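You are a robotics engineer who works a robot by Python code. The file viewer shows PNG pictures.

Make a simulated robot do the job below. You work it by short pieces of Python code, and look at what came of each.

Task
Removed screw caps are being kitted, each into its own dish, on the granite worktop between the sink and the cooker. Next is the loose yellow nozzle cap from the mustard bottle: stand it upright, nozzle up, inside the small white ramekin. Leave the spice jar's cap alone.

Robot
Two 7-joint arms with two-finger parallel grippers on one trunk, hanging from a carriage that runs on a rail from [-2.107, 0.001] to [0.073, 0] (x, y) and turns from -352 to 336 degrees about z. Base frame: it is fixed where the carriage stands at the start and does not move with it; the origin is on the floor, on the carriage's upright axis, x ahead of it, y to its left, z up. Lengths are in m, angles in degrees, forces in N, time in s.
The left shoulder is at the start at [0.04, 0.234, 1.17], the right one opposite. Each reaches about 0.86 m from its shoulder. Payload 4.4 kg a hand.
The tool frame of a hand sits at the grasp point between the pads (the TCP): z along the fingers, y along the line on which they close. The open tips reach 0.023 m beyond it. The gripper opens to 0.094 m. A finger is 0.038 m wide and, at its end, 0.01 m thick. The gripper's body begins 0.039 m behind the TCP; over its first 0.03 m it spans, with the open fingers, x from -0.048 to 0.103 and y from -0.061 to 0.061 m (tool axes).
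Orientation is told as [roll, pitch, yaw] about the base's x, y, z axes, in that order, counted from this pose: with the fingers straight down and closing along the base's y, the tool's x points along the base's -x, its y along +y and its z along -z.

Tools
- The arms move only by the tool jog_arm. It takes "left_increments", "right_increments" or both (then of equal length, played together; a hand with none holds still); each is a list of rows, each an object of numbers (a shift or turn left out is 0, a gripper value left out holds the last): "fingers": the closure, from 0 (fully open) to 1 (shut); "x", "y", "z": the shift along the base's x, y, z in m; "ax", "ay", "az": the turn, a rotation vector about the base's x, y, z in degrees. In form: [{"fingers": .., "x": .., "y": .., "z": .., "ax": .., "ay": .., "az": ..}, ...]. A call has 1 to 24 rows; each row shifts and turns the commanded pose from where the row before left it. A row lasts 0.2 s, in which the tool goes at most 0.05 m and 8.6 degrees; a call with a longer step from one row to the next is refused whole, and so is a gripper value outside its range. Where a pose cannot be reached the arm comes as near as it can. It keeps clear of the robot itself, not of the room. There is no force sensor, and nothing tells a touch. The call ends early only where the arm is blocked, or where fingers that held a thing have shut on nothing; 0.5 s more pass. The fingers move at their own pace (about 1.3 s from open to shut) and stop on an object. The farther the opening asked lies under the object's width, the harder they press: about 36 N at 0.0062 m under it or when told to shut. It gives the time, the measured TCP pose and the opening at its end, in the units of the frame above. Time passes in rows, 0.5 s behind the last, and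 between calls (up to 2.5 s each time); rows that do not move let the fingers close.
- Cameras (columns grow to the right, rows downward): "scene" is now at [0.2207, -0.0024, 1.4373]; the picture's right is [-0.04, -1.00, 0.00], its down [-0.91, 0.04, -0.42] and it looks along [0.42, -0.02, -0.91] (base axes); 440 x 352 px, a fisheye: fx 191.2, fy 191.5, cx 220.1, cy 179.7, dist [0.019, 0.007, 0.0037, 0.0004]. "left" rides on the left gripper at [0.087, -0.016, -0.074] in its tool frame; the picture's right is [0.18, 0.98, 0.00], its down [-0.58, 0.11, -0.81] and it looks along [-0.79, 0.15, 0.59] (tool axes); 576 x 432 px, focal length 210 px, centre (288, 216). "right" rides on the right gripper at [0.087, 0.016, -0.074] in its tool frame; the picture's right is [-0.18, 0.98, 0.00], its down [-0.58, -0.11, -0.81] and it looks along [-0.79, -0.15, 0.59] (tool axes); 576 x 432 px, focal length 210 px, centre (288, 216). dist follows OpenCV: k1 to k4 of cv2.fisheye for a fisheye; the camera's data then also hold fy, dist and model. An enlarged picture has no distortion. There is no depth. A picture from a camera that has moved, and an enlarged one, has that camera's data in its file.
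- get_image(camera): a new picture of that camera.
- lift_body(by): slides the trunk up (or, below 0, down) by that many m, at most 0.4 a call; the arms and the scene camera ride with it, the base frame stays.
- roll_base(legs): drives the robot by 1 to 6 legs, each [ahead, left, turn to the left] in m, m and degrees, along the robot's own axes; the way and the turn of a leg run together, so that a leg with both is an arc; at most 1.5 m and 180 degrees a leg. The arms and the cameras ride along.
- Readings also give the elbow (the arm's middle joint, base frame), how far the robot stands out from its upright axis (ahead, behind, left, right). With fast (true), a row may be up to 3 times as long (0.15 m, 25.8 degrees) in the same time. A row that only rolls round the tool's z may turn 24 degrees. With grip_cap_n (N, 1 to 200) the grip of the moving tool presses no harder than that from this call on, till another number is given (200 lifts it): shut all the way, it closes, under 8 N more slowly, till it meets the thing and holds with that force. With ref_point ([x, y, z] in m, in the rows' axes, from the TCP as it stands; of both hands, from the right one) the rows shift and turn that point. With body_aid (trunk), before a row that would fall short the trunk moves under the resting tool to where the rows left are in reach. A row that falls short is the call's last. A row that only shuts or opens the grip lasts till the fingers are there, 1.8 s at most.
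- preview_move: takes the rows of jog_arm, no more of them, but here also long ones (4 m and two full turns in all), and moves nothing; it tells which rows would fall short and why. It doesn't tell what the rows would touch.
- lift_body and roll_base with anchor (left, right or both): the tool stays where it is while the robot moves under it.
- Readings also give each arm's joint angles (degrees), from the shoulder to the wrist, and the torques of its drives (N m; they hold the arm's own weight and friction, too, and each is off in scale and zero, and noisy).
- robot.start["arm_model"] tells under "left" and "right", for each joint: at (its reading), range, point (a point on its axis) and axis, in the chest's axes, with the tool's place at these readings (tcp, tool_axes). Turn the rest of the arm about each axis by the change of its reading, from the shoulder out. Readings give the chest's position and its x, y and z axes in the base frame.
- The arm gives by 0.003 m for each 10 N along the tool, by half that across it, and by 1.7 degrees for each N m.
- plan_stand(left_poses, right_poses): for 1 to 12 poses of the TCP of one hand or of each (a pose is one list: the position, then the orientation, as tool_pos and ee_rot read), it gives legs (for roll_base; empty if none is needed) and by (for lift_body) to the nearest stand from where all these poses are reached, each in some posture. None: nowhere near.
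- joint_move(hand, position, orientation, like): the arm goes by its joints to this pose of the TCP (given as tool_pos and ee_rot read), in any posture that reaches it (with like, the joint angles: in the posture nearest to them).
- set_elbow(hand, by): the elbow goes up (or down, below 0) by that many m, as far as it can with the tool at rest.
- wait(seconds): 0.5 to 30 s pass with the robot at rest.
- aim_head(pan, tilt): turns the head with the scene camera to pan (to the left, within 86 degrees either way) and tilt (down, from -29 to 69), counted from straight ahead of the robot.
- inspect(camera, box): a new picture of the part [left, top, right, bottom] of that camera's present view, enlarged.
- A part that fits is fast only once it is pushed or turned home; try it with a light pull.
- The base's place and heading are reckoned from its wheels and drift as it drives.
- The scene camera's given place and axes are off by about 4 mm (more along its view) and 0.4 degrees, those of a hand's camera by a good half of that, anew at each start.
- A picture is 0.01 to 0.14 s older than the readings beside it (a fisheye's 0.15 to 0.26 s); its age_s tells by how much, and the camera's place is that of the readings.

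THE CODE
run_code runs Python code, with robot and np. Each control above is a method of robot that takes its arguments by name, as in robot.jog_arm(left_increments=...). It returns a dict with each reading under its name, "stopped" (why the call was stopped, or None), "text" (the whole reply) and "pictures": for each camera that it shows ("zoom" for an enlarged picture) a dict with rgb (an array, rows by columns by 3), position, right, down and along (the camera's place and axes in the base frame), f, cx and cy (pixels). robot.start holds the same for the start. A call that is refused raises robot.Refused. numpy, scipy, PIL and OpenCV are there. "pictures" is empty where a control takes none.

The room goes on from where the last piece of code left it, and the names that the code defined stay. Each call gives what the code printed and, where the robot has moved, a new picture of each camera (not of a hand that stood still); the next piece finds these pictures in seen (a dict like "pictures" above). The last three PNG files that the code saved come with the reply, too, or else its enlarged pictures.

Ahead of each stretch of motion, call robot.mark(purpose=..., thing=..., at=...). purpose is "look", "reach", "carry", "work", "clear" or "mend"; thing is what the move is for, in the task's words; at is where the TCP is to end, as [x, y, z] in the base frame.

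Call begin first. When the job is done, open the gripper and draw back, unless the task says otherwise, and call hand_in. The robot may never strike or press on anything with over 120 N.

Request:
begin()

```text
The code runs in /workdir/runs/start0.
time_s: 0.0
left_tool_pos: [0.5889, 0.0263, 1.2025]
left_ee_rot: [0.0, -0.1, 0.0]
left_finger_gap: 0.0942
left_joint angles: [97.0, 8.7, -66.6, 67.1, 86.9, -115.2, 59.1]
left_joint torques: [24.97, 1.66, 10.96, 3.25, -0.1, -0.33, -0.35]
left_elbow: [0.4082, 0.2632, 1.2288]
right_tool_pos: [0.4594, -0.3551, 1.1964]
right_ee_rot: [0.1, 0.0, 0.0]
right_finger_gap: 0.094
right_joint angles: [99.9, 61.5, -71.1, 105.1, -77.2, 115.2, -132.6]
right_joint torques: [18.04, -0.53, 8.31, -0.21, 0.0, 0.07, -0.12]
right_elbow: [0.2388, -0.5453, 1.2189]
trunk travel left (down, up): [-0.387, 0.383]
robot x, y, heading: [0.0035, -0.0018, 0.1]
stands out: [0.642, 0.094, 0.345, 0.626]
chest position: [0.0004, 0.0001, 1.1699]
chest axes: [[1.0, 0.0, 0.0], [0.0, 1.0, 0.0], [0.0, 0.0, 1.0]]
head pan, tilt: [-2.2, 65.4]
at 0 s; pictures: scene, right, left
```

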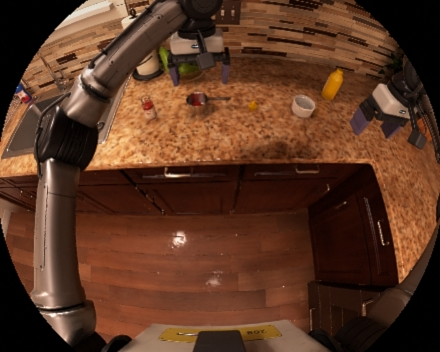

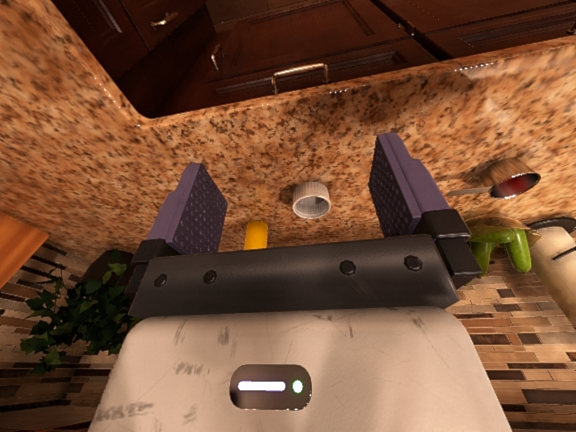

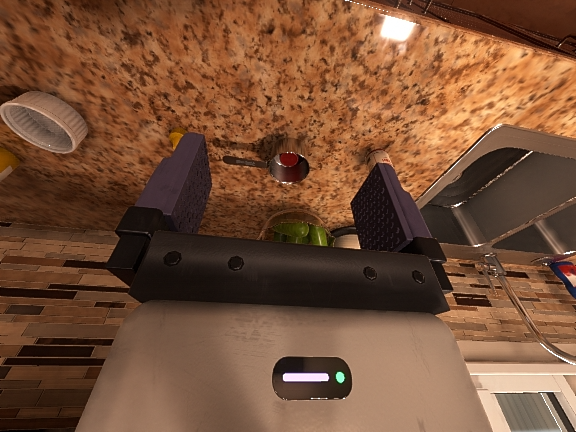

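```python
from PIL import Image
print({k:(v if k not in('pictures','text') else None) for k,v in robot.start.items()})
for c,p in robot.start['pictures'].items():
    print(c,{k:v for k,v in p.items() if k!='rgb'})
z1=robot.inspect(camera='scene',box=[230,70,350,140])
z2=robot.inspect(camera='scene',box=[232,87,272,123])
z3=robot.inspect(camera='scene',box=[278,84,328,128])
for z in (z1,z2,z3):
    p=z['pictures']['zoom'];print(p['rgb'].shape,{k:v for k,v in p.items() if k!='rgb'})
```

```text
{'stopped': None, 'text': None, 'time_s': 0.0, 'left_tool_pos': [0.5889, 0.0263, 1.2025], 'left_ee_rot': [0.0, -0.1, 0.0], 'left_finger_gap': 0.0942, 'left_joint angles': [97.0, 8.7, -66.6, 67.1, 86.9, -115.2, 59.1], 'left_joint torques': [24.97, 1.66, 10.96, 3.25, -0.1, -0.33, -0.35], 'left_elbow': [0.4082, 0.2632, 1.2288], 'right_tool_pos': [0.4594, -0.3551, 1.1964], 'right_ee_rot': [0.1, 0.0, 0.0], 'right_finger_gap': 0.094, 'right_joint angles': [99.9, 61.5, -71.1, 105.1, -77.2, 115.2, -132.6], 'right_joint torques': [18.04, -0.53, 8.31, -0.21, 0.0, 0.07, -0.12], 'right_elbow': [0.2388, -0.5453, 1.2189], 'trunk travel left (down, up)': [-0.387, 0.383], 'robot x, y, heading': [0.0035, -0.0018, 0.1], 'stands out': [0.642, 0.094, 0.345, 0.626], 'chest position': [0.0004, 0.0001, 1.1699], 'chest axes': [[1.0, 0.0, 0.0], [0.0, 1.0, 0.0], [0.0, 0.0, 1.0]], 'head pan, tilt': [-2.2, 65.4], 'pictures': None, 'arm_model': {'left': {'at': [97.01, 8.72, -66.63, 67.06, 86.89, -115.17, 59.08], 'range': [[-66.0, 170.0], [-23.0, 147.0], [-147.0, 147.0], [2.0, 144.0], [-164.0, 164.0], [-115.0, 115.0], [-172.0, 172.0]], 'point': [[0.04, 0.1614, 0.0], [0.04, 0.2343, 0.0], [0.1502, 0.2514, 0.0136], [0.4102, 0.2628, 0.058], [0.4858, 0.1973, 0.1008], [0.5887, 0.0254, 0.1949], [0.5887, 0.0254, 0.1399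]], 'axis': [[0.0, -1.0, 0.0], [-0.122, 0.0, 0.9925], [-0.9811, -0.1516, -0.1206], [0.1717, -0.3921, -0.9037], [-0.465, 0.7765, -0.4253], [-0.8579, -0.5138, 0.0], [0.0, 0.0, 1.0]], 'slides': [False, False, False, False, False, False, False], 'tcp': [0.5887, 0.0254, 0.0329], 'tool_axes': [[-1.0, 0.0, 0.0], [0.0, 1.0, 0.0], [0.0, 0.0, -1.0]]}, 'right': {'at': [99.92, 61.47, -71.07, 105.14, -77.21, 115.16, -132.62], 'range': [[-66.0, 170.0], [-23.0, 147.0], [-147.0, 147.0], [2.0, 144.0], [-164.0, 164.0], [-115.0, 115.0], [-172.0, 172.0]], 'point': [[0.04, -0.1614, 0.0], [0.04, -0.2344, 0.0], [0.0929, -0.3331, 0.0093], [0.2401, -0.5492, 0.0453], [0.3244, -0.5027, 0.0959], [0.4601, -0.3554, 0.19], [0.4601, -0.3554, 0.135]], 'axis': [[0.0, -1.0, 0.0], [0.1723, 0.0, -0.985], [0.4705, -0.8785, 0.0823], [-0.4437, -0.155, 0.8827], [0.6133, 0.6656, 0.4252], [-0.7354, 0.6776, 0.0001], [-0.0001, 0.0001, -1.0]], 'slides': [False, False, False, False, False, False, False], 'tcp': [0.4601, -0.3554, 0.028], 'tool_axes': [[-1.0, 0.0005, 0.0001], [0.0005, 1.0, 0.0001], [-0.0001, 0.0001, -1.0]]}}}
scene {'position': array([ 0.2207, -0.0024,  1.4373]), 'right': array([-0.0392, -0.9992,  0.    ]), 'down': array([-0.9082,  0.0357, -0.4169]), 'along': array([ 0.4166, -0.0164, -0.9089]), 'f': 191.2, 'cx': 220.1, 'cy': 179.7, 'fy': 191.5, 'dist': array([0.019 , 0.007 , 0.0037, 0.0004]), 'model': 'fisheye', 'age_s': 0.252}
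right {'position': array([ 0.3726, -0.3397,  1.2701]), 'right': array([0.1854, 0.9826, 0.0019]), 'down': array([ 0.5806, -0.1111,  0.8065]), 'along': array([ 0.7928, -0.1484, -0.5911]), 'f': 209.7, 'cx': 288.0, 'cy': 216.0, 'age_s': 0.035}
left {'position': array([0.5014, 0.0084, 1.2771]), 'right': array([-1.843e-01,  9.829e-01, -7.000e-04]), 'down': array([0.5824, 0.1098, 0.8055]), 'along': array([ 0.7917,  0.148 , -0.5927]), 'f': 209.7, 'cx': 288.0, 'cy': 216.0, 'age_s': 0.021}
(440, 440, 3) {'position': array([ 0.2207, -0.0024,  1.4373]), 'right': array([-0.0392, -0.9992,  0.    ]), 'down': array([-0.9082,  0.0357, -0.4169]), 'along': array([ 0.4166, -0.0164, -0.9089]), 'f': 514.1, 'cx': -27.1, 'cy': 470.8, 'age_s': 0.252}
(440, 440, 3) {'position': array([ 0.2207, -0.0024,  1.4373]), 'right': array([-0.0392, -0.9992,  0.    ]), 'down': array([-0.9082,  0.0357, -0.4169]), 'along': array([ 0.4166, -0.0164, -0.9089]), 'f': 1641.4, 'cx': -79.6, 'cy': 909.9, 'age_s': 0.252}
(440, 440, 3) {'position': array([ 0.2207, -0.0024,  1.4373]), 'right': array([-0.0392, -0.9992,  0.    ]), 'down': array([-0.9082,  0.0357, -0.4169]), 'along': array([ 0.4166, -0.0164, -0.9089]), 'f': 1191.1, 'cx': -380.2, 'cy': 752.5, 'age_s': 0.252}
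at 0 s; pictures: 002_zoom.png, 003_zoom.png, 004_zoom.png
```

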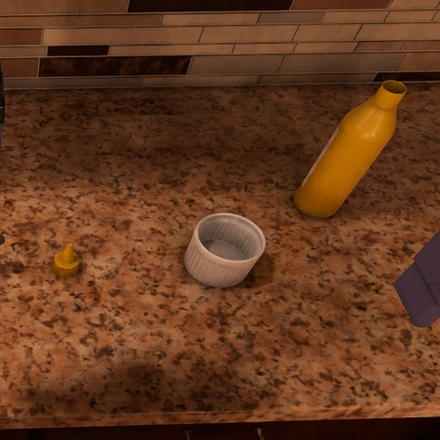

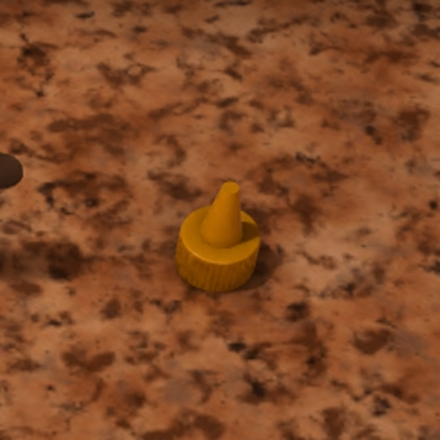

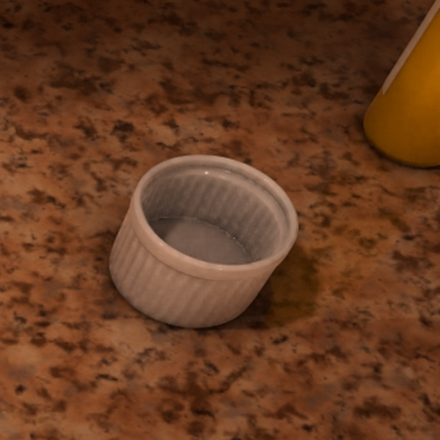

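```python
Z={'s_all':z1['pictures']['zoom'],'s_cap':z2['pictures']['zoom'],'s_ram':z3['pictures']['zoom']}
Z['r_ram']=robot.inspect(camera='right',box=[272,160,352,240])['pictures']['zoom']
Z['l_ram']=robot.inspect(camera='left',box=[0,70,110,180])['pictures']['zoom']
Z['l_cap']=robot.inspect(camera='left',box=[140,105,220,185])['pictures']['zoom']
for k in ('r_ram','l_ram','l_cap'):
    p=Z[k];print(p['rgb'].shape,{k:v for k,v in p.items() if k!='rgb'})
```

```text
(432, 576, 3) {'position': array([ 0.3726, -0.3397,  1.2701]), 'right': array([0.1854, 0.9826, 0.0019]), 'down': array([ 0.5806, -0.1111,  0.8065]), 'along': array([ 0.7928, -0.1484, -0.5911]), 'f': 1132.2, 'cx': 158.4, 'cy': 302.4, 'age_s': 0.035}
(432, 576, 3) {'position': array([0.5014, 0.0084, 1.2771]), 'right': array([-1.843e-01,  9.829e-01, -7.000e-04]), 'down': array([0.5824, 0.1098, 0.8055]), 'along': array([ 0.7917,  0.148 , -0.5927]), 'f': 823.4, 'cx': 1131.1, 'cy': 573.4, 'age_s': 0.021}
(432, 576, 3) {'position': array([0.5014, 0.0084, 1.2771]), 'right': array([-1.843e-01,  9.829e-01, -7.000e-04]), 'down': array([0.5824, 0.1098, 0.8055]), 'along': array([ 0.7917,  0.148 , -0.5927]), 'f': 1132.2, 'cx': 871.2, 'cy': 599.4, 'age_s': 0.021}
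at 0 s; pictures: 005_zoom.png, 006_zoom.png, 007_zoom.png
```

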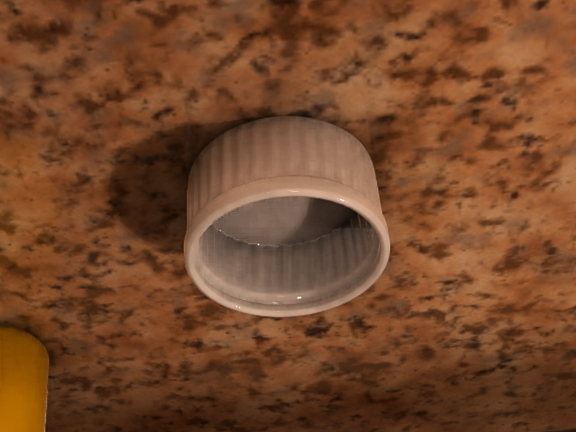

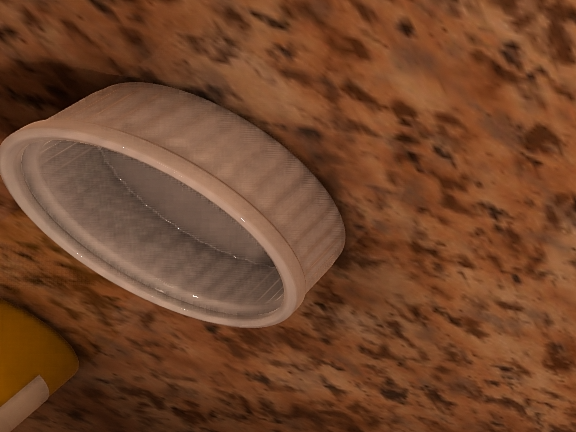

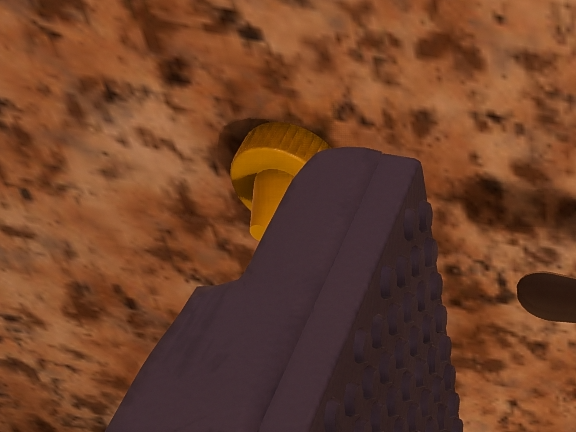

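```python
import cv2
from scipy.optimize import least_squares
def ray(p,u,v):
    d=np.array(p['along'])+np.array(p['right'])*(u-p['cx'])/p['f']+np.array(p['down'])*(v-p['cy'])/p['f']
    return np.array(p['position']),d/np.linalg.norm(d)
def proj(p,X):
    X=np.atleast_2d(X)-p['position']
    z=X@p['along']
    return np.stack([p['cx']+p['f']*(X@p['right'])/z,p['cy']+p['f']*(X@p['down'])/z],1)
def onz(p,u,v,z):
    o,d=ray(p,u,v);return o+d*(z-o[2])/d[2]
def tri(obs):
    A=np.zeros((3,3));b=np.zeros(3)
    for p,u,v in obs:
        o,d=ray(p,u,v);M=np.eye(3)-np.outer(d,d);A+=M;b+=M@o
    X=np.linalg.solve(A,b)
    return X,[np.round(proj(p,X)[0]-[u,v],1) for p,u,v in obs]
rim={'s_ram':[(133,197),(145,173),(175,157),(205,155),(240,163),(272,181),(293,206),(298,226),(291,249)],
'r_ram':[(184,250),(193,280),(225,306),(277,317),(330,308),(371,284),(390,245)],
'l_ram':[(0,165),(20,208),(80,265),(150,302),(215,324),(262,327),(295,311)]}
def res(q):
    r=[]
    for k,pts in rim.items():
        for u,v in pts:
            X=onz(Z[k],u,v,q[2]);r.append(np.hypot(X[0]-q[0],X[1]-q[1])-q[3])
    return r
s=least_squares(res,[0.68,-0.3,0.96,0.04]);print(s.x,np.round(s.fun,4))
print('nozzle tip',tri([(Z['s_cap'],231,186),(Z['l_cap'],260,234)]))
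print('handle',tri([(Z['s_cap'],22,170),(Z['l_cap'],518,292)]))
# worktop plane by correlation
def ortho(p,z,x0,x1,y0,y1,s=0.0005):
    xs=np.arange(x1,x0,-s);ys=np.arange(y1,y0,-s)
    X,Y=np.meshgrid(xs,ys,indexing='ij')
    uv=proj(p,np.stack([X.ravel(),Y.ravel(),np.full(X.size,z)],1)).reshape(*X.shape,2).astype(np.float32)
    return cv2.remap(p['rgb'],uv[...,0],uv[...,1],cv2.INTER_LINEAR)
for z in (0.90,0.91,0.92,0.93):
    print(z,onz(Z['s_cap'],216,266,z),onz(Z['s_cap'],176,260,z),onz(Z['s_cap'],257,266,z),onz(Z['s_cap'],215,293,z))
```

```text
[ 0.76382491 -0.35620295  0.95950647  0.04543623] [-0.001  -0.0035 -0.0051 -0.0059 -0.0059 -0.0042 -0.0013  0.0009  0.0037
 -0.0008 -0.001   0.0009  0.0027  0.0023  0.0012 -0.0002 -0.0024  0.0005
  0.0047  0.0042  0.0044  0.0035  0.0025]
nozzle tip (array([ 0.77838166, -0.15561293,  0.93957379]), [array([ 2.8, -3.3]), array([ 3.6, -3.1])])
handle (array([ 0.78302663, -0.06762732,  0.94573037]), [array([ 2.2, -1.5]), array([ 2.5, -1.2])])
0.9 [ 0.77274893 -0.15403429  0.9       ] [ 0.77696805 -0.13685026  0.9       ] [ 0.77204308 -0.17202611  0.9       ] [ 0.75706205 -0.15179759  0.9       ]
0.91 [ 0.76247442 -0.15121214  0.91      ] [ 0.76661503 -0.13434792  0.91      ] [ 0.76178172 -0.1688691   0.91      ] [ 0.74707951 -0.14901706  0.91      ]
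0.92 [ 0.75219992 -0.14838998  0.92      ] [ 0.756262   -0.13184559  0.92      ] [ 0.75152035 -0.1657121   0.92      ] [ 0.73709696 -0.14623654  0.92      ]
0.93 [ 0.74192542 -0.14556783  0.93      ] [ 0.74590897 -0.12934326  0.93      ] [ 0.74125899 -0.16255509  0.93      ] [ 0.72711442 -0.14345602  0.93      ]
at 0 s; pictures: none, as the robot has not moved
```

```python
Z['s_w']=robot.inspect(camera='scene',box=[150,0,350,180])['pictures']['zoom']
Z['s_l']=robot.inspect(camera='scene',box=[160,40,280,160])['pictures']['zoom']
Z['s_r']=robot.inspect(camera='scene',box=[330,50,440,160])['pictures']['zoom']
for nm,uv in dict(wall=(100,88),wall2=(330,83),edge=(100,418),edge2=(400,411),bottle=(316,202)).items():
    print(nm,onz(Z['s_all'],*uv,0.905))
```

```text
wall [ 1.18408832 -0.26034505  0.905     ]
wall2 [ 1.18286492 -0.66272434  0.905     ]
edge [ 0.52811639 -0.16655946  0.905     ]
edge2 [ 0.52364315 -0.52867049  0.905     ]
bottle [ 0.88734166 -0.54316721  0.905     ]
at 0 s; pictures: 008_zoom.png, 009_zoom.png, 010_zoom.png
```

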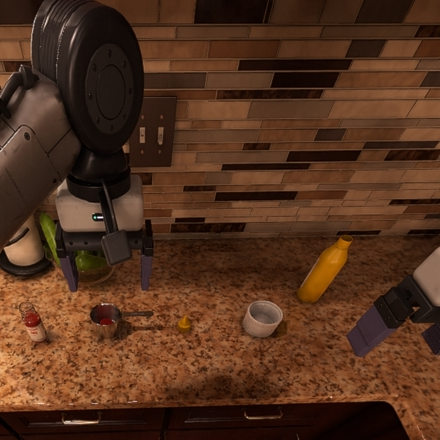

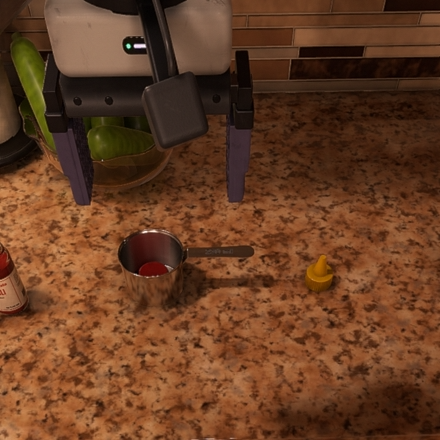

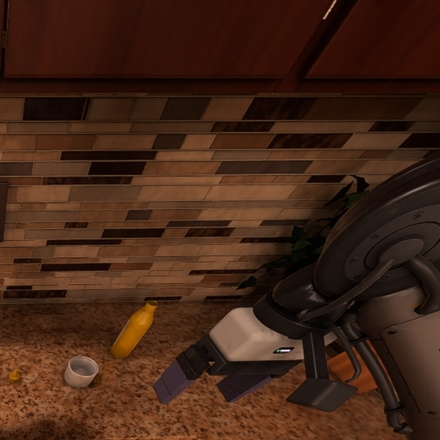

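```python
o,d=ray(Z['s_r'],100,94);print('cab bottom',[o+d*(x-o[0])/d[0] for x in (0.82,0.86,1.18)])
Z['r_w']=robot.inspect(camera='right',box=[215,85,385,225])['pictures']['zoom']
Z['l_w']=robot.inspect(camera='left',box=[40,0,240,150])['pictures']['zoom']
def gray(a):
    g=cv2.cvtColor(a,cv2.COLOR_RGB2GRAY).astype(np.float32);return g-cv2.GaussianBlur(g,(0,0),12)
def matches(pa,pb,z,x0,x1,y0,y1,s=0.001,w=20,sr=22,step=20,th=0.75):
    A=ortho(pa,z,x0,x1,y0,y1,s);B=ortho(pb,z,x0,x1,y0,y1,s);ga,gb=gray(A),gray(B);out=[]
    for i in range(w+sr,A.shape[0]-w-sr,step):
        for j in range(w+sr,A.shape[1]-w-sr,step):
            if (A[i-w:i+w+1,j-w:j+w+1].sum(2)==0).any() or (B[i-w:i+w+1,j-w:j+w+1].sum(2)==0).any():continue
            r=cv2.matchTemplate(gb[i-w-sr:i+w+sr+1,j-w-sr:j+w+sr+1],ga[i-w:i+w+1,j-w:j+w+1],cv2.TM_CCOEFF_NORMED)
            a,b=np.unravel_index(r.argmax(),r.shape)
            if r[a,b]<th or a in(0,2*sr) or b in (0,2*sr):continue
            da=0.5*(r[a-1,b]-r[a+1,b])/(r[a-1,b]-2*r[a,b]+r[a+1,b]);db=0.5*(r[a,b-1]-r[a,b+1])/(r[a,b-1]-2*r[a,b]+r[a,b+1])
            Xa=np.array([x1-i*s,y1-j*s,z]);Xb=np.array([x1-(i+a+da-sr)*s,y1-(j+b+db-sr)*s,z])
            out.append((proj(pa,Xa)[0],proj(pb,Xb)[0]))
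    return out
M={}
for a,b in (('s_all','r_w'),('s_all','l_w'),('s_l','l_w'),('r_w','l_w')):
    m=matches(Z[a],Z[b],0.905,0.5,0.95,-0.6,0.1);M[a,b]=m
    if not m: print(a,b,0);continue
    T=[tri([(Z[a],*ua),(Z[b],*ub)]) for ua,ub in m]
    X=np.array([t[0] for t in T]);print(a,b,len(m),np.median(X,0),np.percentile(X[:,2],[10,90]),np.median([t[1][0] for t in T],0))
```

```text
cab bottom [array([ 0.82      , -0.2036825 ,  1.37702157]), array([ 0.86      , -0.21711701,  1.37299832]), array([ 1.18      , -0.32459307,  1.34081227])]
s_all r_w 218 [ 0.68267814 -0.37611334  0.91486264] [0.91197046 0.91843994] [ 0.3 -2.2]
s_all l_w 104 [ 0.71250383 -0.20487067  0.90227431] [0.90042481 0.90308213] [ 1.1 -1.1]
s_l l_w 90 [ 0.70268807 -0.17467356  0.90177603] [0.90008773 0.90273577] [ 1.2 -1. ]
r_w l_w 33 [ 0.71966308 -0.26412425  0.9145076 ] [0.91424624 0.91489911] [-0.1  0.9]
at 0 s; pictures: 011_zoom.png, 012_zoom.png
```

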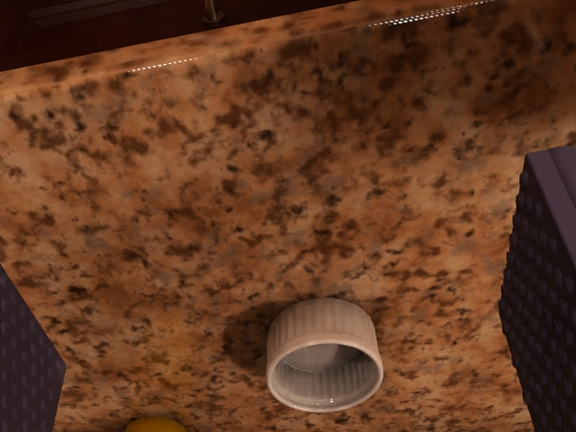

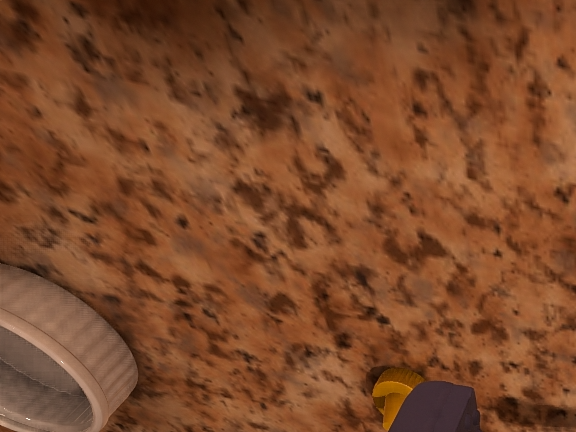

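```python
from scipy.spatial.transform import Rotation as Rot
def corr(p,c):
    B=np.stack([p['right'],p['down'],p['along']],1)
    B2=B@Rot.from_rotvec(c[3:6]).as_matrix()
    q=dict(p);q['position']=p['position']+B@c[:3];q['right'],q['down'],q['along']=B2.T
    return q
def onzv(p,uv,z):
    uv=np.atleast_2d(uv).astype(float)
    d=p['along'][None]+np.outer((uv[:,0]-p['cx'])/p['f'],p['right'])+np.outer((uv[:,1]-p['cy'])/p['f'],p['down'])
    return p['position']+d*((z-p['position'][2])/d[:,2])[:,None]
ci={'s':0,'r':1,'l':2}
sig=np.array([[.003,.003,.005]+[np.radians(.3)]*3,[.0017]*3+[np.radians(.2)]*3,[.0017]*3+[np.radians(.2)]*3])
def bres(q):
    C=q[1:].reshape(3,6);r=[(C/sig).ravel()]
    for (a,b),m in M.items():
        if not m:continue
        ua=np.array([x[0] for x in m]);ub=np.array([x[1] for x in m])
        e=(onzv(corr(Z[a],C[ci[a[0]]]),ua,q[0])-onzv(corr(Z[b],C[ci[b[0]]]),ub,q[0]))[:,:2]/0.0008
        r.append(e.ravel())
    return np.concatenate(r)
s=least_squares(bres,np.r_[0.91,np.zeros(18)],loss='soft_l1',x_scale=0.003)
zt=s.x[0];C=s.x[1:].reshape(3,6);print(zt,np.round(C/sig,2),np.std(s.fun[18:]),np.sqrt(np.linalg.inv(s.jac.T@s.jac)[0,0]))
ZC={k:corr(v,C[ci[k[0]]]) for k,v in Z.items()}
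def res(q):
    r=[]
    for k,pts in rim.items():
        X=onzv(ZC[k],pts,q[2]);r+=list(np.hypot(X[:,0]-q[0],X[:,1]-q[1])-q[3])
    return r
s2=least_squares(res,[0.76,-0.35,0.96,0.04]);print(s2.x,np.round(s2.fun,4))
print('nozzle tip',tri([(ZC['s_cap'],231,186),(ZC['l_cap'],260,234)]))
print('handle',tri([(ZC['s_cap'],22,170),(ZC['l_cap'],518,292)]))
def circ(X):
    s=least_squares(lambda q:np.hypot(X[:,0]-q[0],X[:,1]-q[1])-q[2],[*X[:,:2].mean(0),0.02]);return s.x,np.abs(s.fun).max()
print('cap base',circ(onzv(ZC['s_cap'],[(176,265),(183,279),(198,289),(216,293),(236,289),(250,278)],zt)))
for h in (0.014,0.017,0.02):
    print('cap top',h,circ(onzv(ZC['s_cap'],[(179,235),(186,251),(203,262),(221,264),(243,258),(257,246),(260,234),(252,217),(190,214)],zt+h)))
print('ram base',circ(np.r_[onzv(ZC['s_ram'],[(110,270),(122,296),(150,318),(190,328),(225,323),(250,305)],zt),onzv(ZC['r_ram'],[(200,155),(235,126),(283,115),(330,124),(365,148)],zt)]))
for h in (0.003,0.006,0.009,0.012):
    print('ram floor',h,circ(np.r_[onzv(ZC['s_ram'],[(157,221),(185,216),(215,225),(240,242),(250,258)],zt+h),onzv(ZC['r_ram'],[(215,228),(235,240),(260,245),(290,245),(320,237),(345,225)],zt+h),onzv(ZC['l_ram'],[(103,155),(120,180),(178,228),(235,257),(270,265)],zt+h)]))
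```

```text
0.913379047862464 [[ 0.22 -2.51  0.4  -0.93  0.33 -0.81]
 [ 0.11 -0.2  -0.02  0.01 -0.49 -0.78]
 [ 0.09 -0.22 -0.38  0.39 -0.01  0.57]] 0.9858637889616894 0.0027271106687744777
[ 0.76564489 -0.35661521  0.95899581  0.04513785] [-0.0001 -0.0005 -0.0005 -0.001  -0.0015 -0.0012 -0.0004  0.0002  0.001
  0.0002 -0.0009 -0.0001  0.001   0.0004 -0.0001 -0.0002 -0.001   0.0001
  0.0022  0.0007  0.0006  0.0003  0.0008]
nozzle tip (array([ 0.76891224, -0.1513977 ,  0.95056377]), [array([0.1, 0. ]), array([-0.1, -0.1])])
handle (array([ 0.77021628, -0.06531636,  0.9596772 ]), [array([-0.3,  0.3]), array([-0.6,  0.1])])
cap base (array([ 0.76498884, -0.15045361,  0.01660001]), np.float64(0.00010583386300765107))
cap top 0.014 (array([ 0.76710303, -0.15029104,  0.01696752]), np.float64(0.0008443950558157838))
cap top 0.017 (array([ 0.76394153, -0.14942879,  0.01686795]), np.float64(0.0008394401852719544))
cap top 0.02 (array([ 0.76078002, -0.14856655,  0.01676839]), np.float64(0.0008344853146637216))
ram base (array([ 0.76595302, -0.35735957,  0.04186751]), np.float64(0.0015342794840651347))
ram floor 0.003 (array([ 0.76710155, -0.35771275,  0.04293013]), np.float64(0.0036209560411708877))
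ram floor 0.006 (array([ 0.76644855, -0.3573453 ,  0.04021866]), np.float64(0.003194238461485331))
ram floor 0.009 (array([ 0.7656244 , -0.35689958,  0.03771791]), np.float64(0.0027064735589203))
ram floor 0.012 (array([ 0.76461327, -0.35635844,  0.03544477]), np.float64(0.0021657058658855408))
at 0 s; pictures: none, as the robot has not moved
```

```python
Z['s_f']=robot.inspect(camera='scene',box=[208,52,244,88])['pictures']['zoom']
Z['s_rf']=robot.inspect(camera='scene',box=[345,98,385,138])['pictures']['zoom']
Z['r_f']=robot.inspect(camera='right',box=[345,120,475,250])['pictures']['zoom']
```

```text
at 0 s; pictures: 013_zoom.png, 014_zoom.png, 015_zoom.png
```

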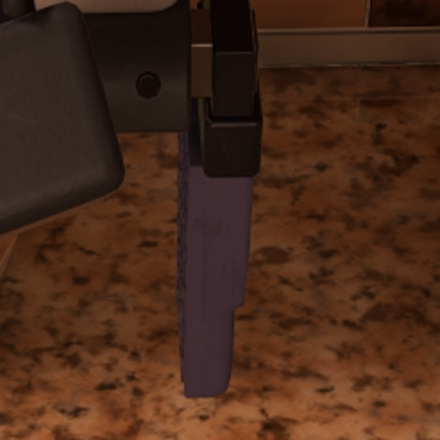

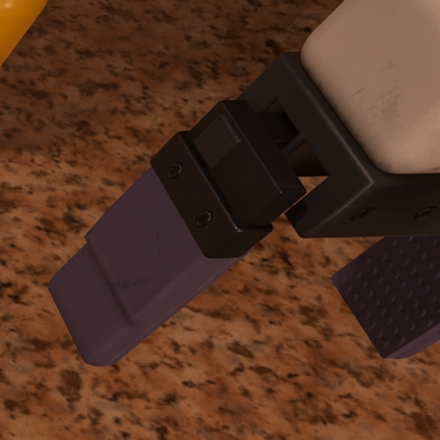

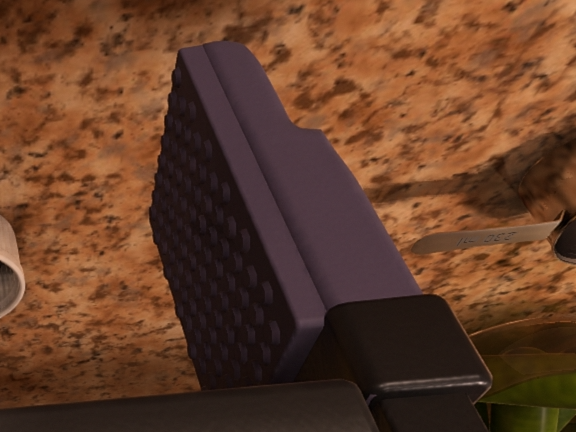

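```python
def onx(p,u,v,x):
    o,d=ray(p,u,v);return o+d*(x-o[0])/d[0]
tl=np.array(robot.start['left_tool_pos']);tr=np.array(robot.start['right_tool_pos'])
pf=corr(Z['s_f'],C[0])
for uv in [(185,397),(225,396),(232,370),(233,308),(243,305),(249,250),(251,178),(260,172)]:
    print(uv,np.round(onx(pf,*uv,tl[0]-0.018)-tl,4))
for uv in [(180,49),(205,43),(243,43),(293,126),(320,130),(360,185),(421,294),(445,296),(300,322)]:
    print(uv,np.round(onx(Z['r_f'],*uv,tr[0]-0.019)-tr,4))
cap=np.array([0.766,-0.1505]);ram=np.array([0.7657,-0.357])
print(robot.plan_stand(right_poses=[[*cap,1.03,0,0,0],[*cap,0.94,0,0,0],[*ram,1.02,0,0,0],[*ram,0.95,0,0,0]])['text'])
d=np.r_[cap,1.03]-tr
print(robot.preview_move(right_increments=[dict(x=d[0],y=d[1],z=d[2]),dict(z=-0.09),dict(z=0.08),dict(y=-0.2065),dict(z=-0.07)])['text'])
```

```text
(185, 397) [-0.018  -0.0486 -0.0246]
(225, 396) [-0.018  -0.0579 -0.0246]
(232, 370) [-0.018  -0.0592 -0.0181]
(233, 308) [-0.018  -0.0588 -0.0033]
(243, 305) [-0.018  -0.061  -0.0027]
(249, 250) [-0.018  -0.0616  0.0095]
(251, 178) [-0.018  -0.0613  0.0244]
(260, 172) [-0.018  -0.063   0.0256]
(180, 49) [-0.019   0.0483 -0.0209]
(205, 43) [-0.019   0.052  -0.0214]
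(243, 43) [-0.019   0.057  -0.0199]
(293, 126) [-0.019   0.0576 -0.0007]
(320, 130) [-0.019   0.0604  0.0008]
(360, 185) [-0.019   0.0612  0.0112]
(421, 294) [-0.019   0.061   0.0279]
(445, 296) [-0.019   0.063   0.0285]
(300, 322) [-0.019   0.0483  0.0298]
legs: [[0.0697, 0.0, 0.0], [0.0, 0.0, 30.0]]
by: 0.0
right hand would fall short: row 1, 2, 3, 4, 5 (row 1: the arm is stretched; short by 0.036 m and 0.0 degrees; no clear posture reaches the last pose from here; with body_aid the robot looks for a place from which the rows are in reach)
at 0 s; pictures: scene
```

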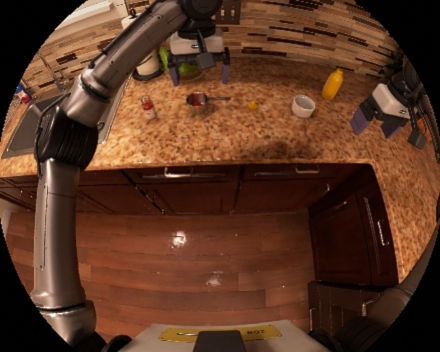

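```python
def show(r):
    for k in ('stopped','time_s','right_tool_pos','right_ee_rot','right_finger_gap','right_joint angles','right_joint torques','right_elbow','robot x, y, heading','chest position','left_tool_pos'):
        print(k,r.get(k))
def ease(n):
    t=np.linspace(0,1,n+1);return 0.5-0.5*np.cos(np.pi*t)
def bez(P,n):
    from math import comb
    P=np.array(P,float);t=np.linspace(0,1,400);k=len(P)-1
    B=sum(np.outer(comb(k,i)*t**i*(1-t)**(k-i),P[i]) for i in range(k+1))
    L=np.r_[0,np.cumsum(np.linalg.norm(np.diff(B,axis=0),axis=1))]
    return np.stack([np.interp(ease(n)*L[-1],L,B[:,i]) for i in range(3)],1)
def mkrows(pts,rv=(0,0,0),f=None):
    n=len(pts)-1;e=ease(n);rows=[]
    for i in range(n):
        d=pts[i+1]-pts[i];a=np.array(rv)*(e[i+1]-e[i])
        row=dict(x=float(d[0]),y=float(d[1]),z=float(d[2]),ax=float(a[0]),ay=float(a[1]),az=float(a[2]))
        if f is not None: row['fingers']=float(f[0]+(f[1]-f[0])*min(1,1.3*(i+1)/n))
        rows.append(row)
    return rows
pre=np.r_[cap,1.0]
robot.mark(purpose='reach',thing='yellow nozzle cap',at=pre.tolist())
r=robot.roll_base(legs=[[0.068,0,0],[0,0,15]]);show(r)
if not r['stopped']:
    p0=np.array(r['right_tool_pos'])
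    rv=Rot.from_euler('xyz',r['right_ee_rot'],degrees=True).inv().as_rotvec(degrees=True)
    rows=mkrows(bez([p0,pre+[-0.02,-0.005,0.10],pre],11),rv,(0,0.38))
    pv=robot.preview_move(right_increments=rows)['text'];print(pv)
    if 'would fall short' not in pv:
        r=robot.jog_arm(right_increments=rows);show(r)
```

```text
stopped None
time_s 2.1
right_tool_pos [0.6041, -0.2225, 1.1978]
right_ee_rot [0.0, 0.1, 15.1]
right_finger_gap 0.094
right_joint angles [99.9, 61.5, -71.1, 105.1, -77.2, 115.2, -132.6]
right_joint torques [17.63, -0.19, 8.11, 0.04, 0.04, 0.03, -0.11]
right_elbow [0.4419, -0.4699, 1.2147]
robot x, y, heading [0.0693, -0.0028, 15.0]
chest position [0.0687, 0.0004, 1.1691]
left_tool_pos [0.63, 0.1783, 1.2029]
every row is in reach
stopped None
time_s 4.9
right_tool_pos [0.7673, -0.1501, 0.9999]
right_ee_rot [0.1, 0.1, 0.1]
right_finger_gap 0.0573
right_joint angles [88.6, 42.4, -88.9, 72.5, -90.9, 89.8, -134.8]
right_joint torques [25.42, 2.43, 9.16, 1.61, 0.02, 0.1, -0.13]
right_elbow [0.514, -0.36, 1.1626]
robot x, y, heading [0.0693, -0.0028, 15.0]
chest position [0.0688, 0.0002, 1.169]
left_tool_pos [0.63, 0.1784, 1.2029]
at 5 s; pictures: scene, right, left
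```

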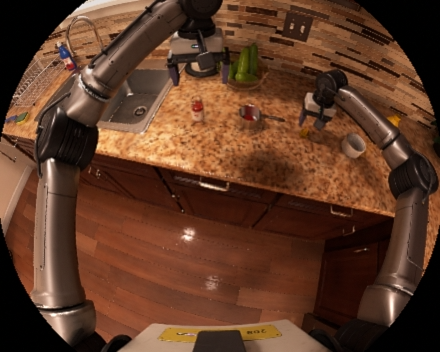

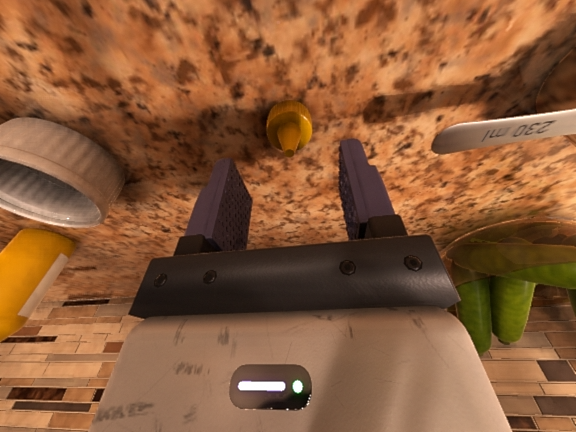

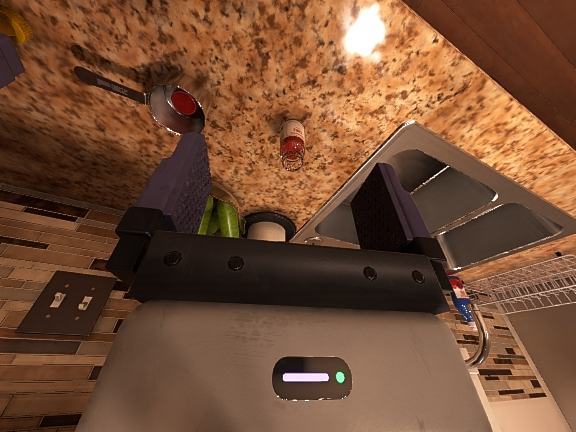

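```python
r1=r
Z['r2_w']=robot.inspect(camera='right',box=[90,0,390,225])['pictures']['zoom']
Z['r2_cap']=robot.inspect(camera='right',box=[250,90,330,170])['pictures']['zoom']
Z['r2_ram']=robot.inspect(camera='right',box=[0,105,140,235])['pictures']['zoom']
Z['s2_cap']=robot.inspect(camera='scene',box=[288,105,332,149])['pictures']['zoom']
for a,b in (('r_w','r2_w'),('s_all','r2_w'),('l_w','r2_w'),('s2_cap','r2_w')):
    m=matches(Z[a],Z[b],0.913,0.6,0.95,-0.4,0.0,sr=14,step=12,th=0.8);M[a,b]=m
    if not m: print(a,b,0);continue
    T=[tri([(Z[a],*ua),(Z[b],*ub)]) for ua,ub in m]
    X=np.array([t[0] for t in T]);print(a,b,len(m),np.median(X,0),np.percentile(X[:,2],[10,90]),np.median([t[1][0] for t in T],0))
```

```text
r_w r2_w 15 [ 0.78336353 -0.26227315  0.9140438 ] [0.91399654 0.91409571] [-0.1  0.4]
s_all r2_w 100 [ 0.79485055 -0.19511413  0.90556179] [0.89930818 0.91722539] [ 0.25 -1.  ]
l_w r2_w 51 [ 0.75867213 -0.22389073  0.91566482] [0.91427457 0.91689344] [0.3 0. ]
s2_cap r2_w 45 [ 0.7650906  -0.21319876  0.89397953] [0.88738598 0.90318873] [-1.8 -1.2]
at 5 s; pictures: 024_zoom.png, 025_zoom.png, 026_zoom.png
```

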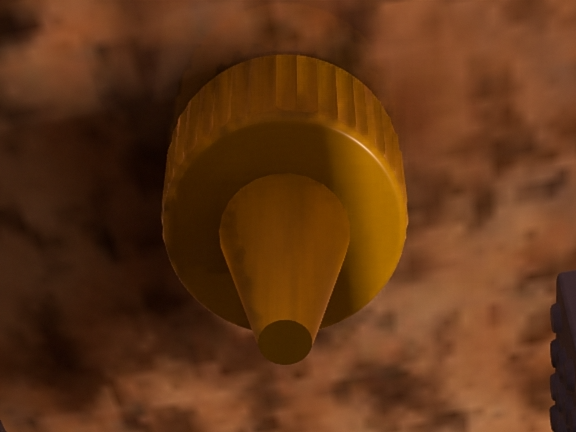

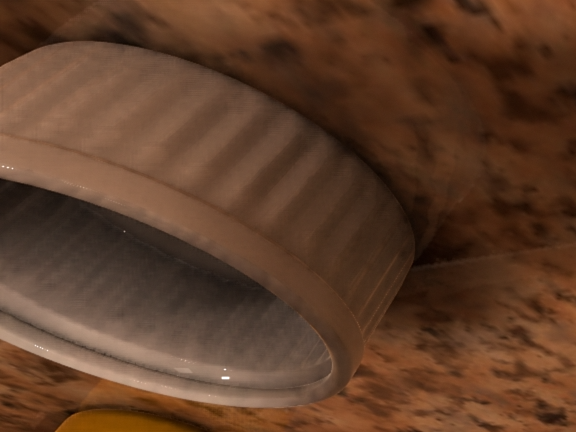

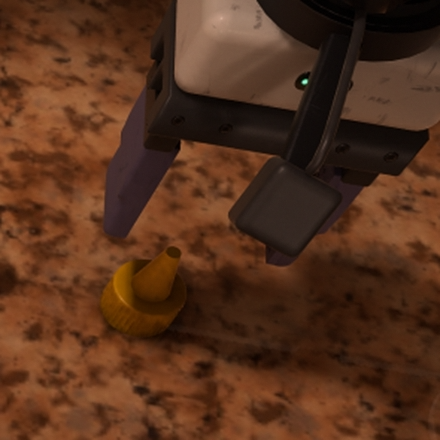

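```python
s=least_squares(bres,s.x,loss='soft_l1',x_scale=0.003)
zt=s.x[0];C=s.x[1:].reshape(3,6);print(zt,np.round(C/sig,2),np.std(s.fun[18:]))
ZC={k:corr(v,C[ci[k[0]]]) for k,v in Z.items()}
for nm,ZZ,z0 in (('raw',Z,0.914),('corr',ZC,zt)):
    p=ZZ['r2_cap']
    print(nm,'base',circ(onzv(p,[(177,122),(200,88),(240,62),(285,54),(330,63),(370,90),(396,133)],z0)))
    for h in (0.014,0.016,0.018):
        print(' top',h,circ(onzv(p,[(162,222),(173,270),(205,307),(245,327),(325,327),(365,305),(397,262),(408,215)],z0+h)),circ(onzv(p,[(219,232),(232,197),(256,178),(285,173),(320,184),(343,208),(350,236)],z0+h)))
    for h in (0.036,0.04,0.044): print(' tip',h,onzv(p,[(285,342)],z0+h))
print('tip',tri([(ZC['r2_cap'],285,342),(ZC['s2_cap'],174,253),(ZC['s_cap'],231,186)]))
# finger tips in the hand camera
tr1=np.array(r1['right_tool_pos'])
Z['r2_f']=robot.inspect(camera='right',box=[205,120,375,247])['pictures']['zoom']
rim['r2_ram']=[(0,340),(60,365),(130,388),(210,403),(290,408),(330,398)]
s2=least_squares(res,[0.76,-0.35,0.96,0.04]);print(s2.x,np.round(s2.fun,4))
print('inner',circ(onzv(ZC['r_ram'],[(198,248),(208,222),(240,203),(285,195),(330,202),(365,219),(380,246)],s2.x[2])))
print('inner',circ(onzv(ZC['s_ram'],[(141,200),(149,227),(172,249),(205,262),(240,265),(272,255),(288,230)],s2.x[2])))
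```

```text
0.9136425167647312 [[ 1.45 -2.54  0.31 -0.59 -0.01 -0.97]
 [-1.72 -0.26  0.86 -0.94 -0.1  -0.57]
 [-1.52  0.17 -0.57 -0.02  0.26  0.44]] 0.8289243453433377
raw base (array([ 0.76823348, -0.14924959,  0.01714851]), np.float64(4.148761744034862e-05))
 top 0.014 (array([ 0.76844709, -0.14929189,  0.01716165]), np.float64(0.00017108162512409833)) (array([ 0.76926258, -0.14948512,  0.00919704]), np.float64(0.00013467311460585787))
 top 0.016 (array([ 0.76722383, -0.1490756 ,  0.0169251 ]), np.float64(0.00016872350486716106)) (array([ 0.76802808, -0.14926617,  0.00907027]), np.float64(0.00013281683492789506))
 top 0.018 (array([ 0.76600058, -0.14885931,  0.01668855]), np.float64(0.00016636538458670788)) (array([ 0.76679359, -0.14904722,  0.0089435 ]), np.float64(0.00013096055525075798))
 tip 0.036 [[ 0.77068647 -0.14968754  0.95      ]]
 tip 0.04 [[ 0.76772996 -0.1491648   0.954     ]]
 tip 0.044 [[ 0.76477346 -0.14864205  0.958     ]]
corr base (array([ 0.76869874, -0.15251908,  0.01707064]), np.float64(3.853640335213515e-05))
 top 0.014 (array([ 0.7689105 , -0.1525509 ,  0.01709318]), np.float64(0.0001768509901636621)) (array([ 0.76967613, -0.15272328,  0.00915827]), np.float64(0.00013259112358410437))
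 top 0.016 (array([ 0.76767834, -0.15233028,  0.01685614]), np.float64(0.00017439857279246546)) (array([ 0.76843336, -0.15250027,  0.00903127]), np.float64(0.00013075246430273822))
 top 0.018 (array([ 0.76644619, -0.15210967,  0.01661911]), np.float64(0.00017194615544155814)) (array([ 0.76719059, -0.15227727,  0.00890427]), np.float64(0.000128913805033588))
 tip 0.036 [[ 0.77098541 -0.15286562  0.94964252]]
 tip 0.04 [[ 0.76800963 -0.15233467  0.95364252]]
 tip 0.044 [[ 0.76503386 -0.15180372  0.95764252]]
tip (array([ 0.76720889, -0.15267051,  0.95413491]), [array([-3.8, -2.4]), array([ 0.1, -0.8]), array([-0.7, -0.1])])
[ 0.76673115 -0.3589276   0.96056923  0.04490985] [ 0.0003 -0.0004 -0.0008 -0.0014 -0.002  -0.0017 -0.0007  0.0001  0.0013
  0.001  -0.0006 -0.0003  0.0004 -0.0003 -0.0009 -0.0006 -0.0014 -0.0006
  0.0016  0.0003  0.0006  0.0005  0.0014  0.0002  0.0009  0.0015  0.0001
  0.0008  0.0009]
inner (array([ 0.76531184, -0.35991167,  0.04014238]), np.float64(0.0014779545989777737))
inner (array([ 0.76512618, -0.35816139,  0.04040317]), np.float64(0.0004307214878134166))
at 5 s; pictures: 027_zoom.png
```

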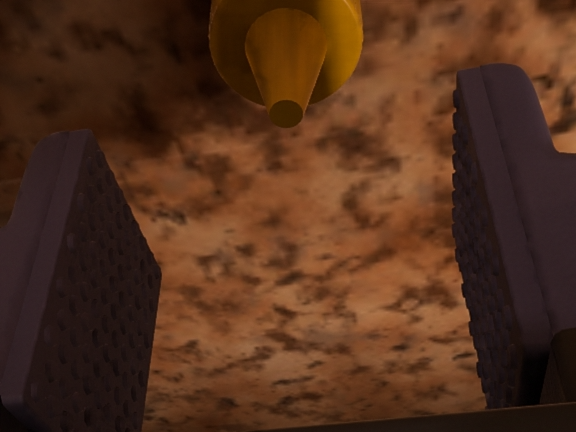

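```python
for nm,p in (('raw',Z['r2_f']),('corr',corr(Z['r2_f'],C[1]))):
    a=onzv(p,[(92,130),(457,70),(161,270)],tr1[2]-0.0225)-tr1
    print(nm,np.round(a,4),a[:2].mean(0))
```

```text
raw [[-0.0196 -0.0281 -0.0225]
 [-0.0199  0.031  -0.0225]
 [ 0.0161 -0.0281 -0.0225]] [-0.01977193  0.00148031 -0.0225    ]
corr [[-0.0196 -0.0308 -0.0225]
 [-0.02    0.0276 -0.0225]
 [ 0.0159 -0.0309 -0.0225]] [-0.01983991 -0.00159171 -0.0225    ]
at 5 s; pictures: none, as the robot has not moved
```

```python
g=np.array([0.7683,-0.1508,0.9432])
robot.mark(purpose='reach',thing='yellow nozzle cap',at=g.tolist())
rows=mkrows(bez([tr1,g],5))+[dict(fingers=1.0)]
r=robot.jog_arm(right_increments=rows,grip_cap_n=15);show(r);r2=r
Z['r3_cap']=robot.inspect(camera='right',box=[205,110,375,237])['pictures']['zoom']
Z['s3_cap']=robot.inspect(camera='scene',box=[288,110,332,154])['pictures']['zoom']
```

```text
stopped None
time_s 8.0
right_tool_pos [0.7678, -0.1518, 0.9428]
right_ee_rot [0.0, 0.1, 0.1]
right_finger_gap 0.033
right_joint angles [84.8, 41.8, -91.7, 70.9, -91.9, 83.8, -135.6]
right_joint torques [25.66, 2.73, 8.42, 1.38, 0.06, 0.13, -0.12]
right_elbow [0.5139, -0.3592, 1.1421]
robot x, y, heading [0.0693, -0.0028, 15.0]
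chest position [0.0688, 0.0002, 1.1688]
left_tool_pos [0.63, 0.1785, 1.203]
at 8 s; pictures: scene, right, 029_zoom.png, 030_zoom.png
```

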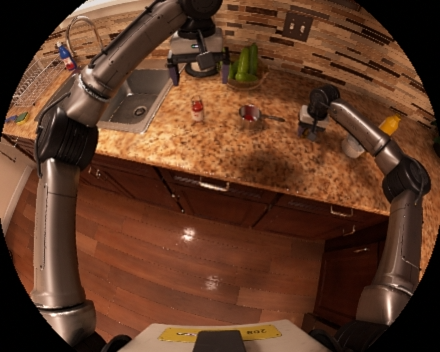

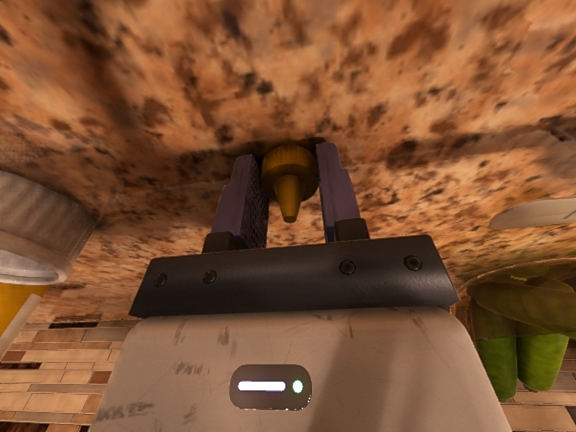

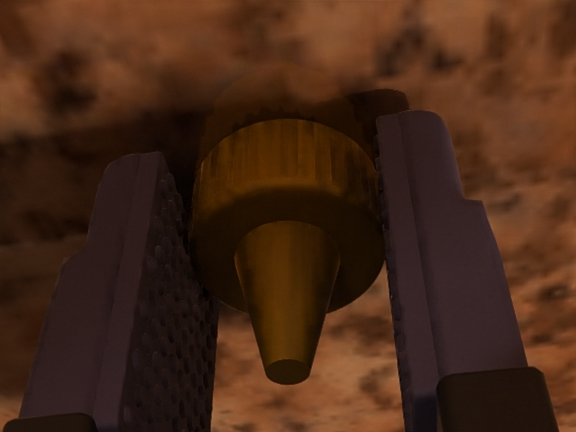

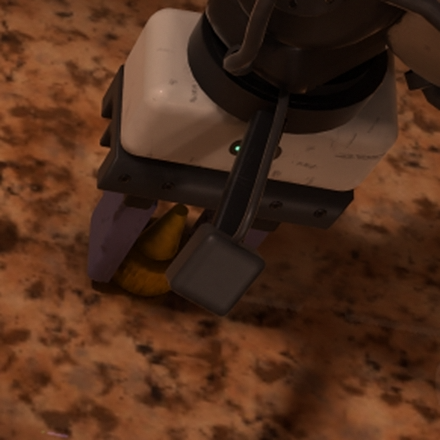

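```python
p0=np.array(r2['right_tool_pos']);hov=np.array([0.7665,-0.3578,1.015])
robot.mark(purpose='carry',thing='yellow nozzle cap',at=hov.tolist())
pts=bez([p0,p0+[0,0,0.10],hov+[0,0.06,0.035],hov],12);print(np.round(pts,3))
r=robot.jog_arm(right_increments=mkrows(pts));show(r);r3=r
Z['r4_w']=robot.inspect(camera='right',box=[140,0,440,225])['pictures']['zoom']
Z['r4_cap']=robot.inspect(camera='right',box=[205,110,375,237])['pictures']['zoom']
Z['r4_ram']=robot.inspect(camera='right',box=[195,50,385,192])['pictures']['zoom']
Z['s4_ram']=robot.inspect(camera='scene',box=[332,118,378,164])['pictures']['zoom']
```

```text
[[ 0.768 -0.152  0.943]
 [ 0.768 -0.152  0.947]
 [ 0.768 -0.153  0.96 ]
 [ 0.768 -0.16   0.979]
 [ 0.768 -0.175  1.001]
 [ 0.767 -0.201  1.019]
 [ 0.767 -0.232  1.03 ]
 [ 0.767 -0.265  1.034]
 [ 0.767 -0.296  1.033]
 [ 0.767 -0.323  1.029]
 [ 0.767 -0.342  1.022]
 [ 0.767 -0.354  1.017]
 [ 0.766 -0.358  1.015]]
stopped None
time_s 10.9
right_tool_pos [0.7658, -0.3562, 1.0163]
right_ee_rot [0.1, 0.1, 0.1]
right_finger_gap 0.033
right_joint angles [89.9, 60.1, -88.3, 68.6, -90.6, 91.5, -156.4]
right_joint torques [21.21, 1.24, 8.34, 1.56, -0.04, 0.11, -0.1]
right_elbow [0.4549, -0.4571, 1.1724]
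robot x, y, heading [0.0693, -0.0028, 15.0]
chest position [0.0688, 0.0002, 1.1688]
left_tool_pos [0.63, 0.1785, 1.203]
at 11 s; pictures: scene, right, 034_zoom.png, 035_zoom.png, 036_zoom.png
```

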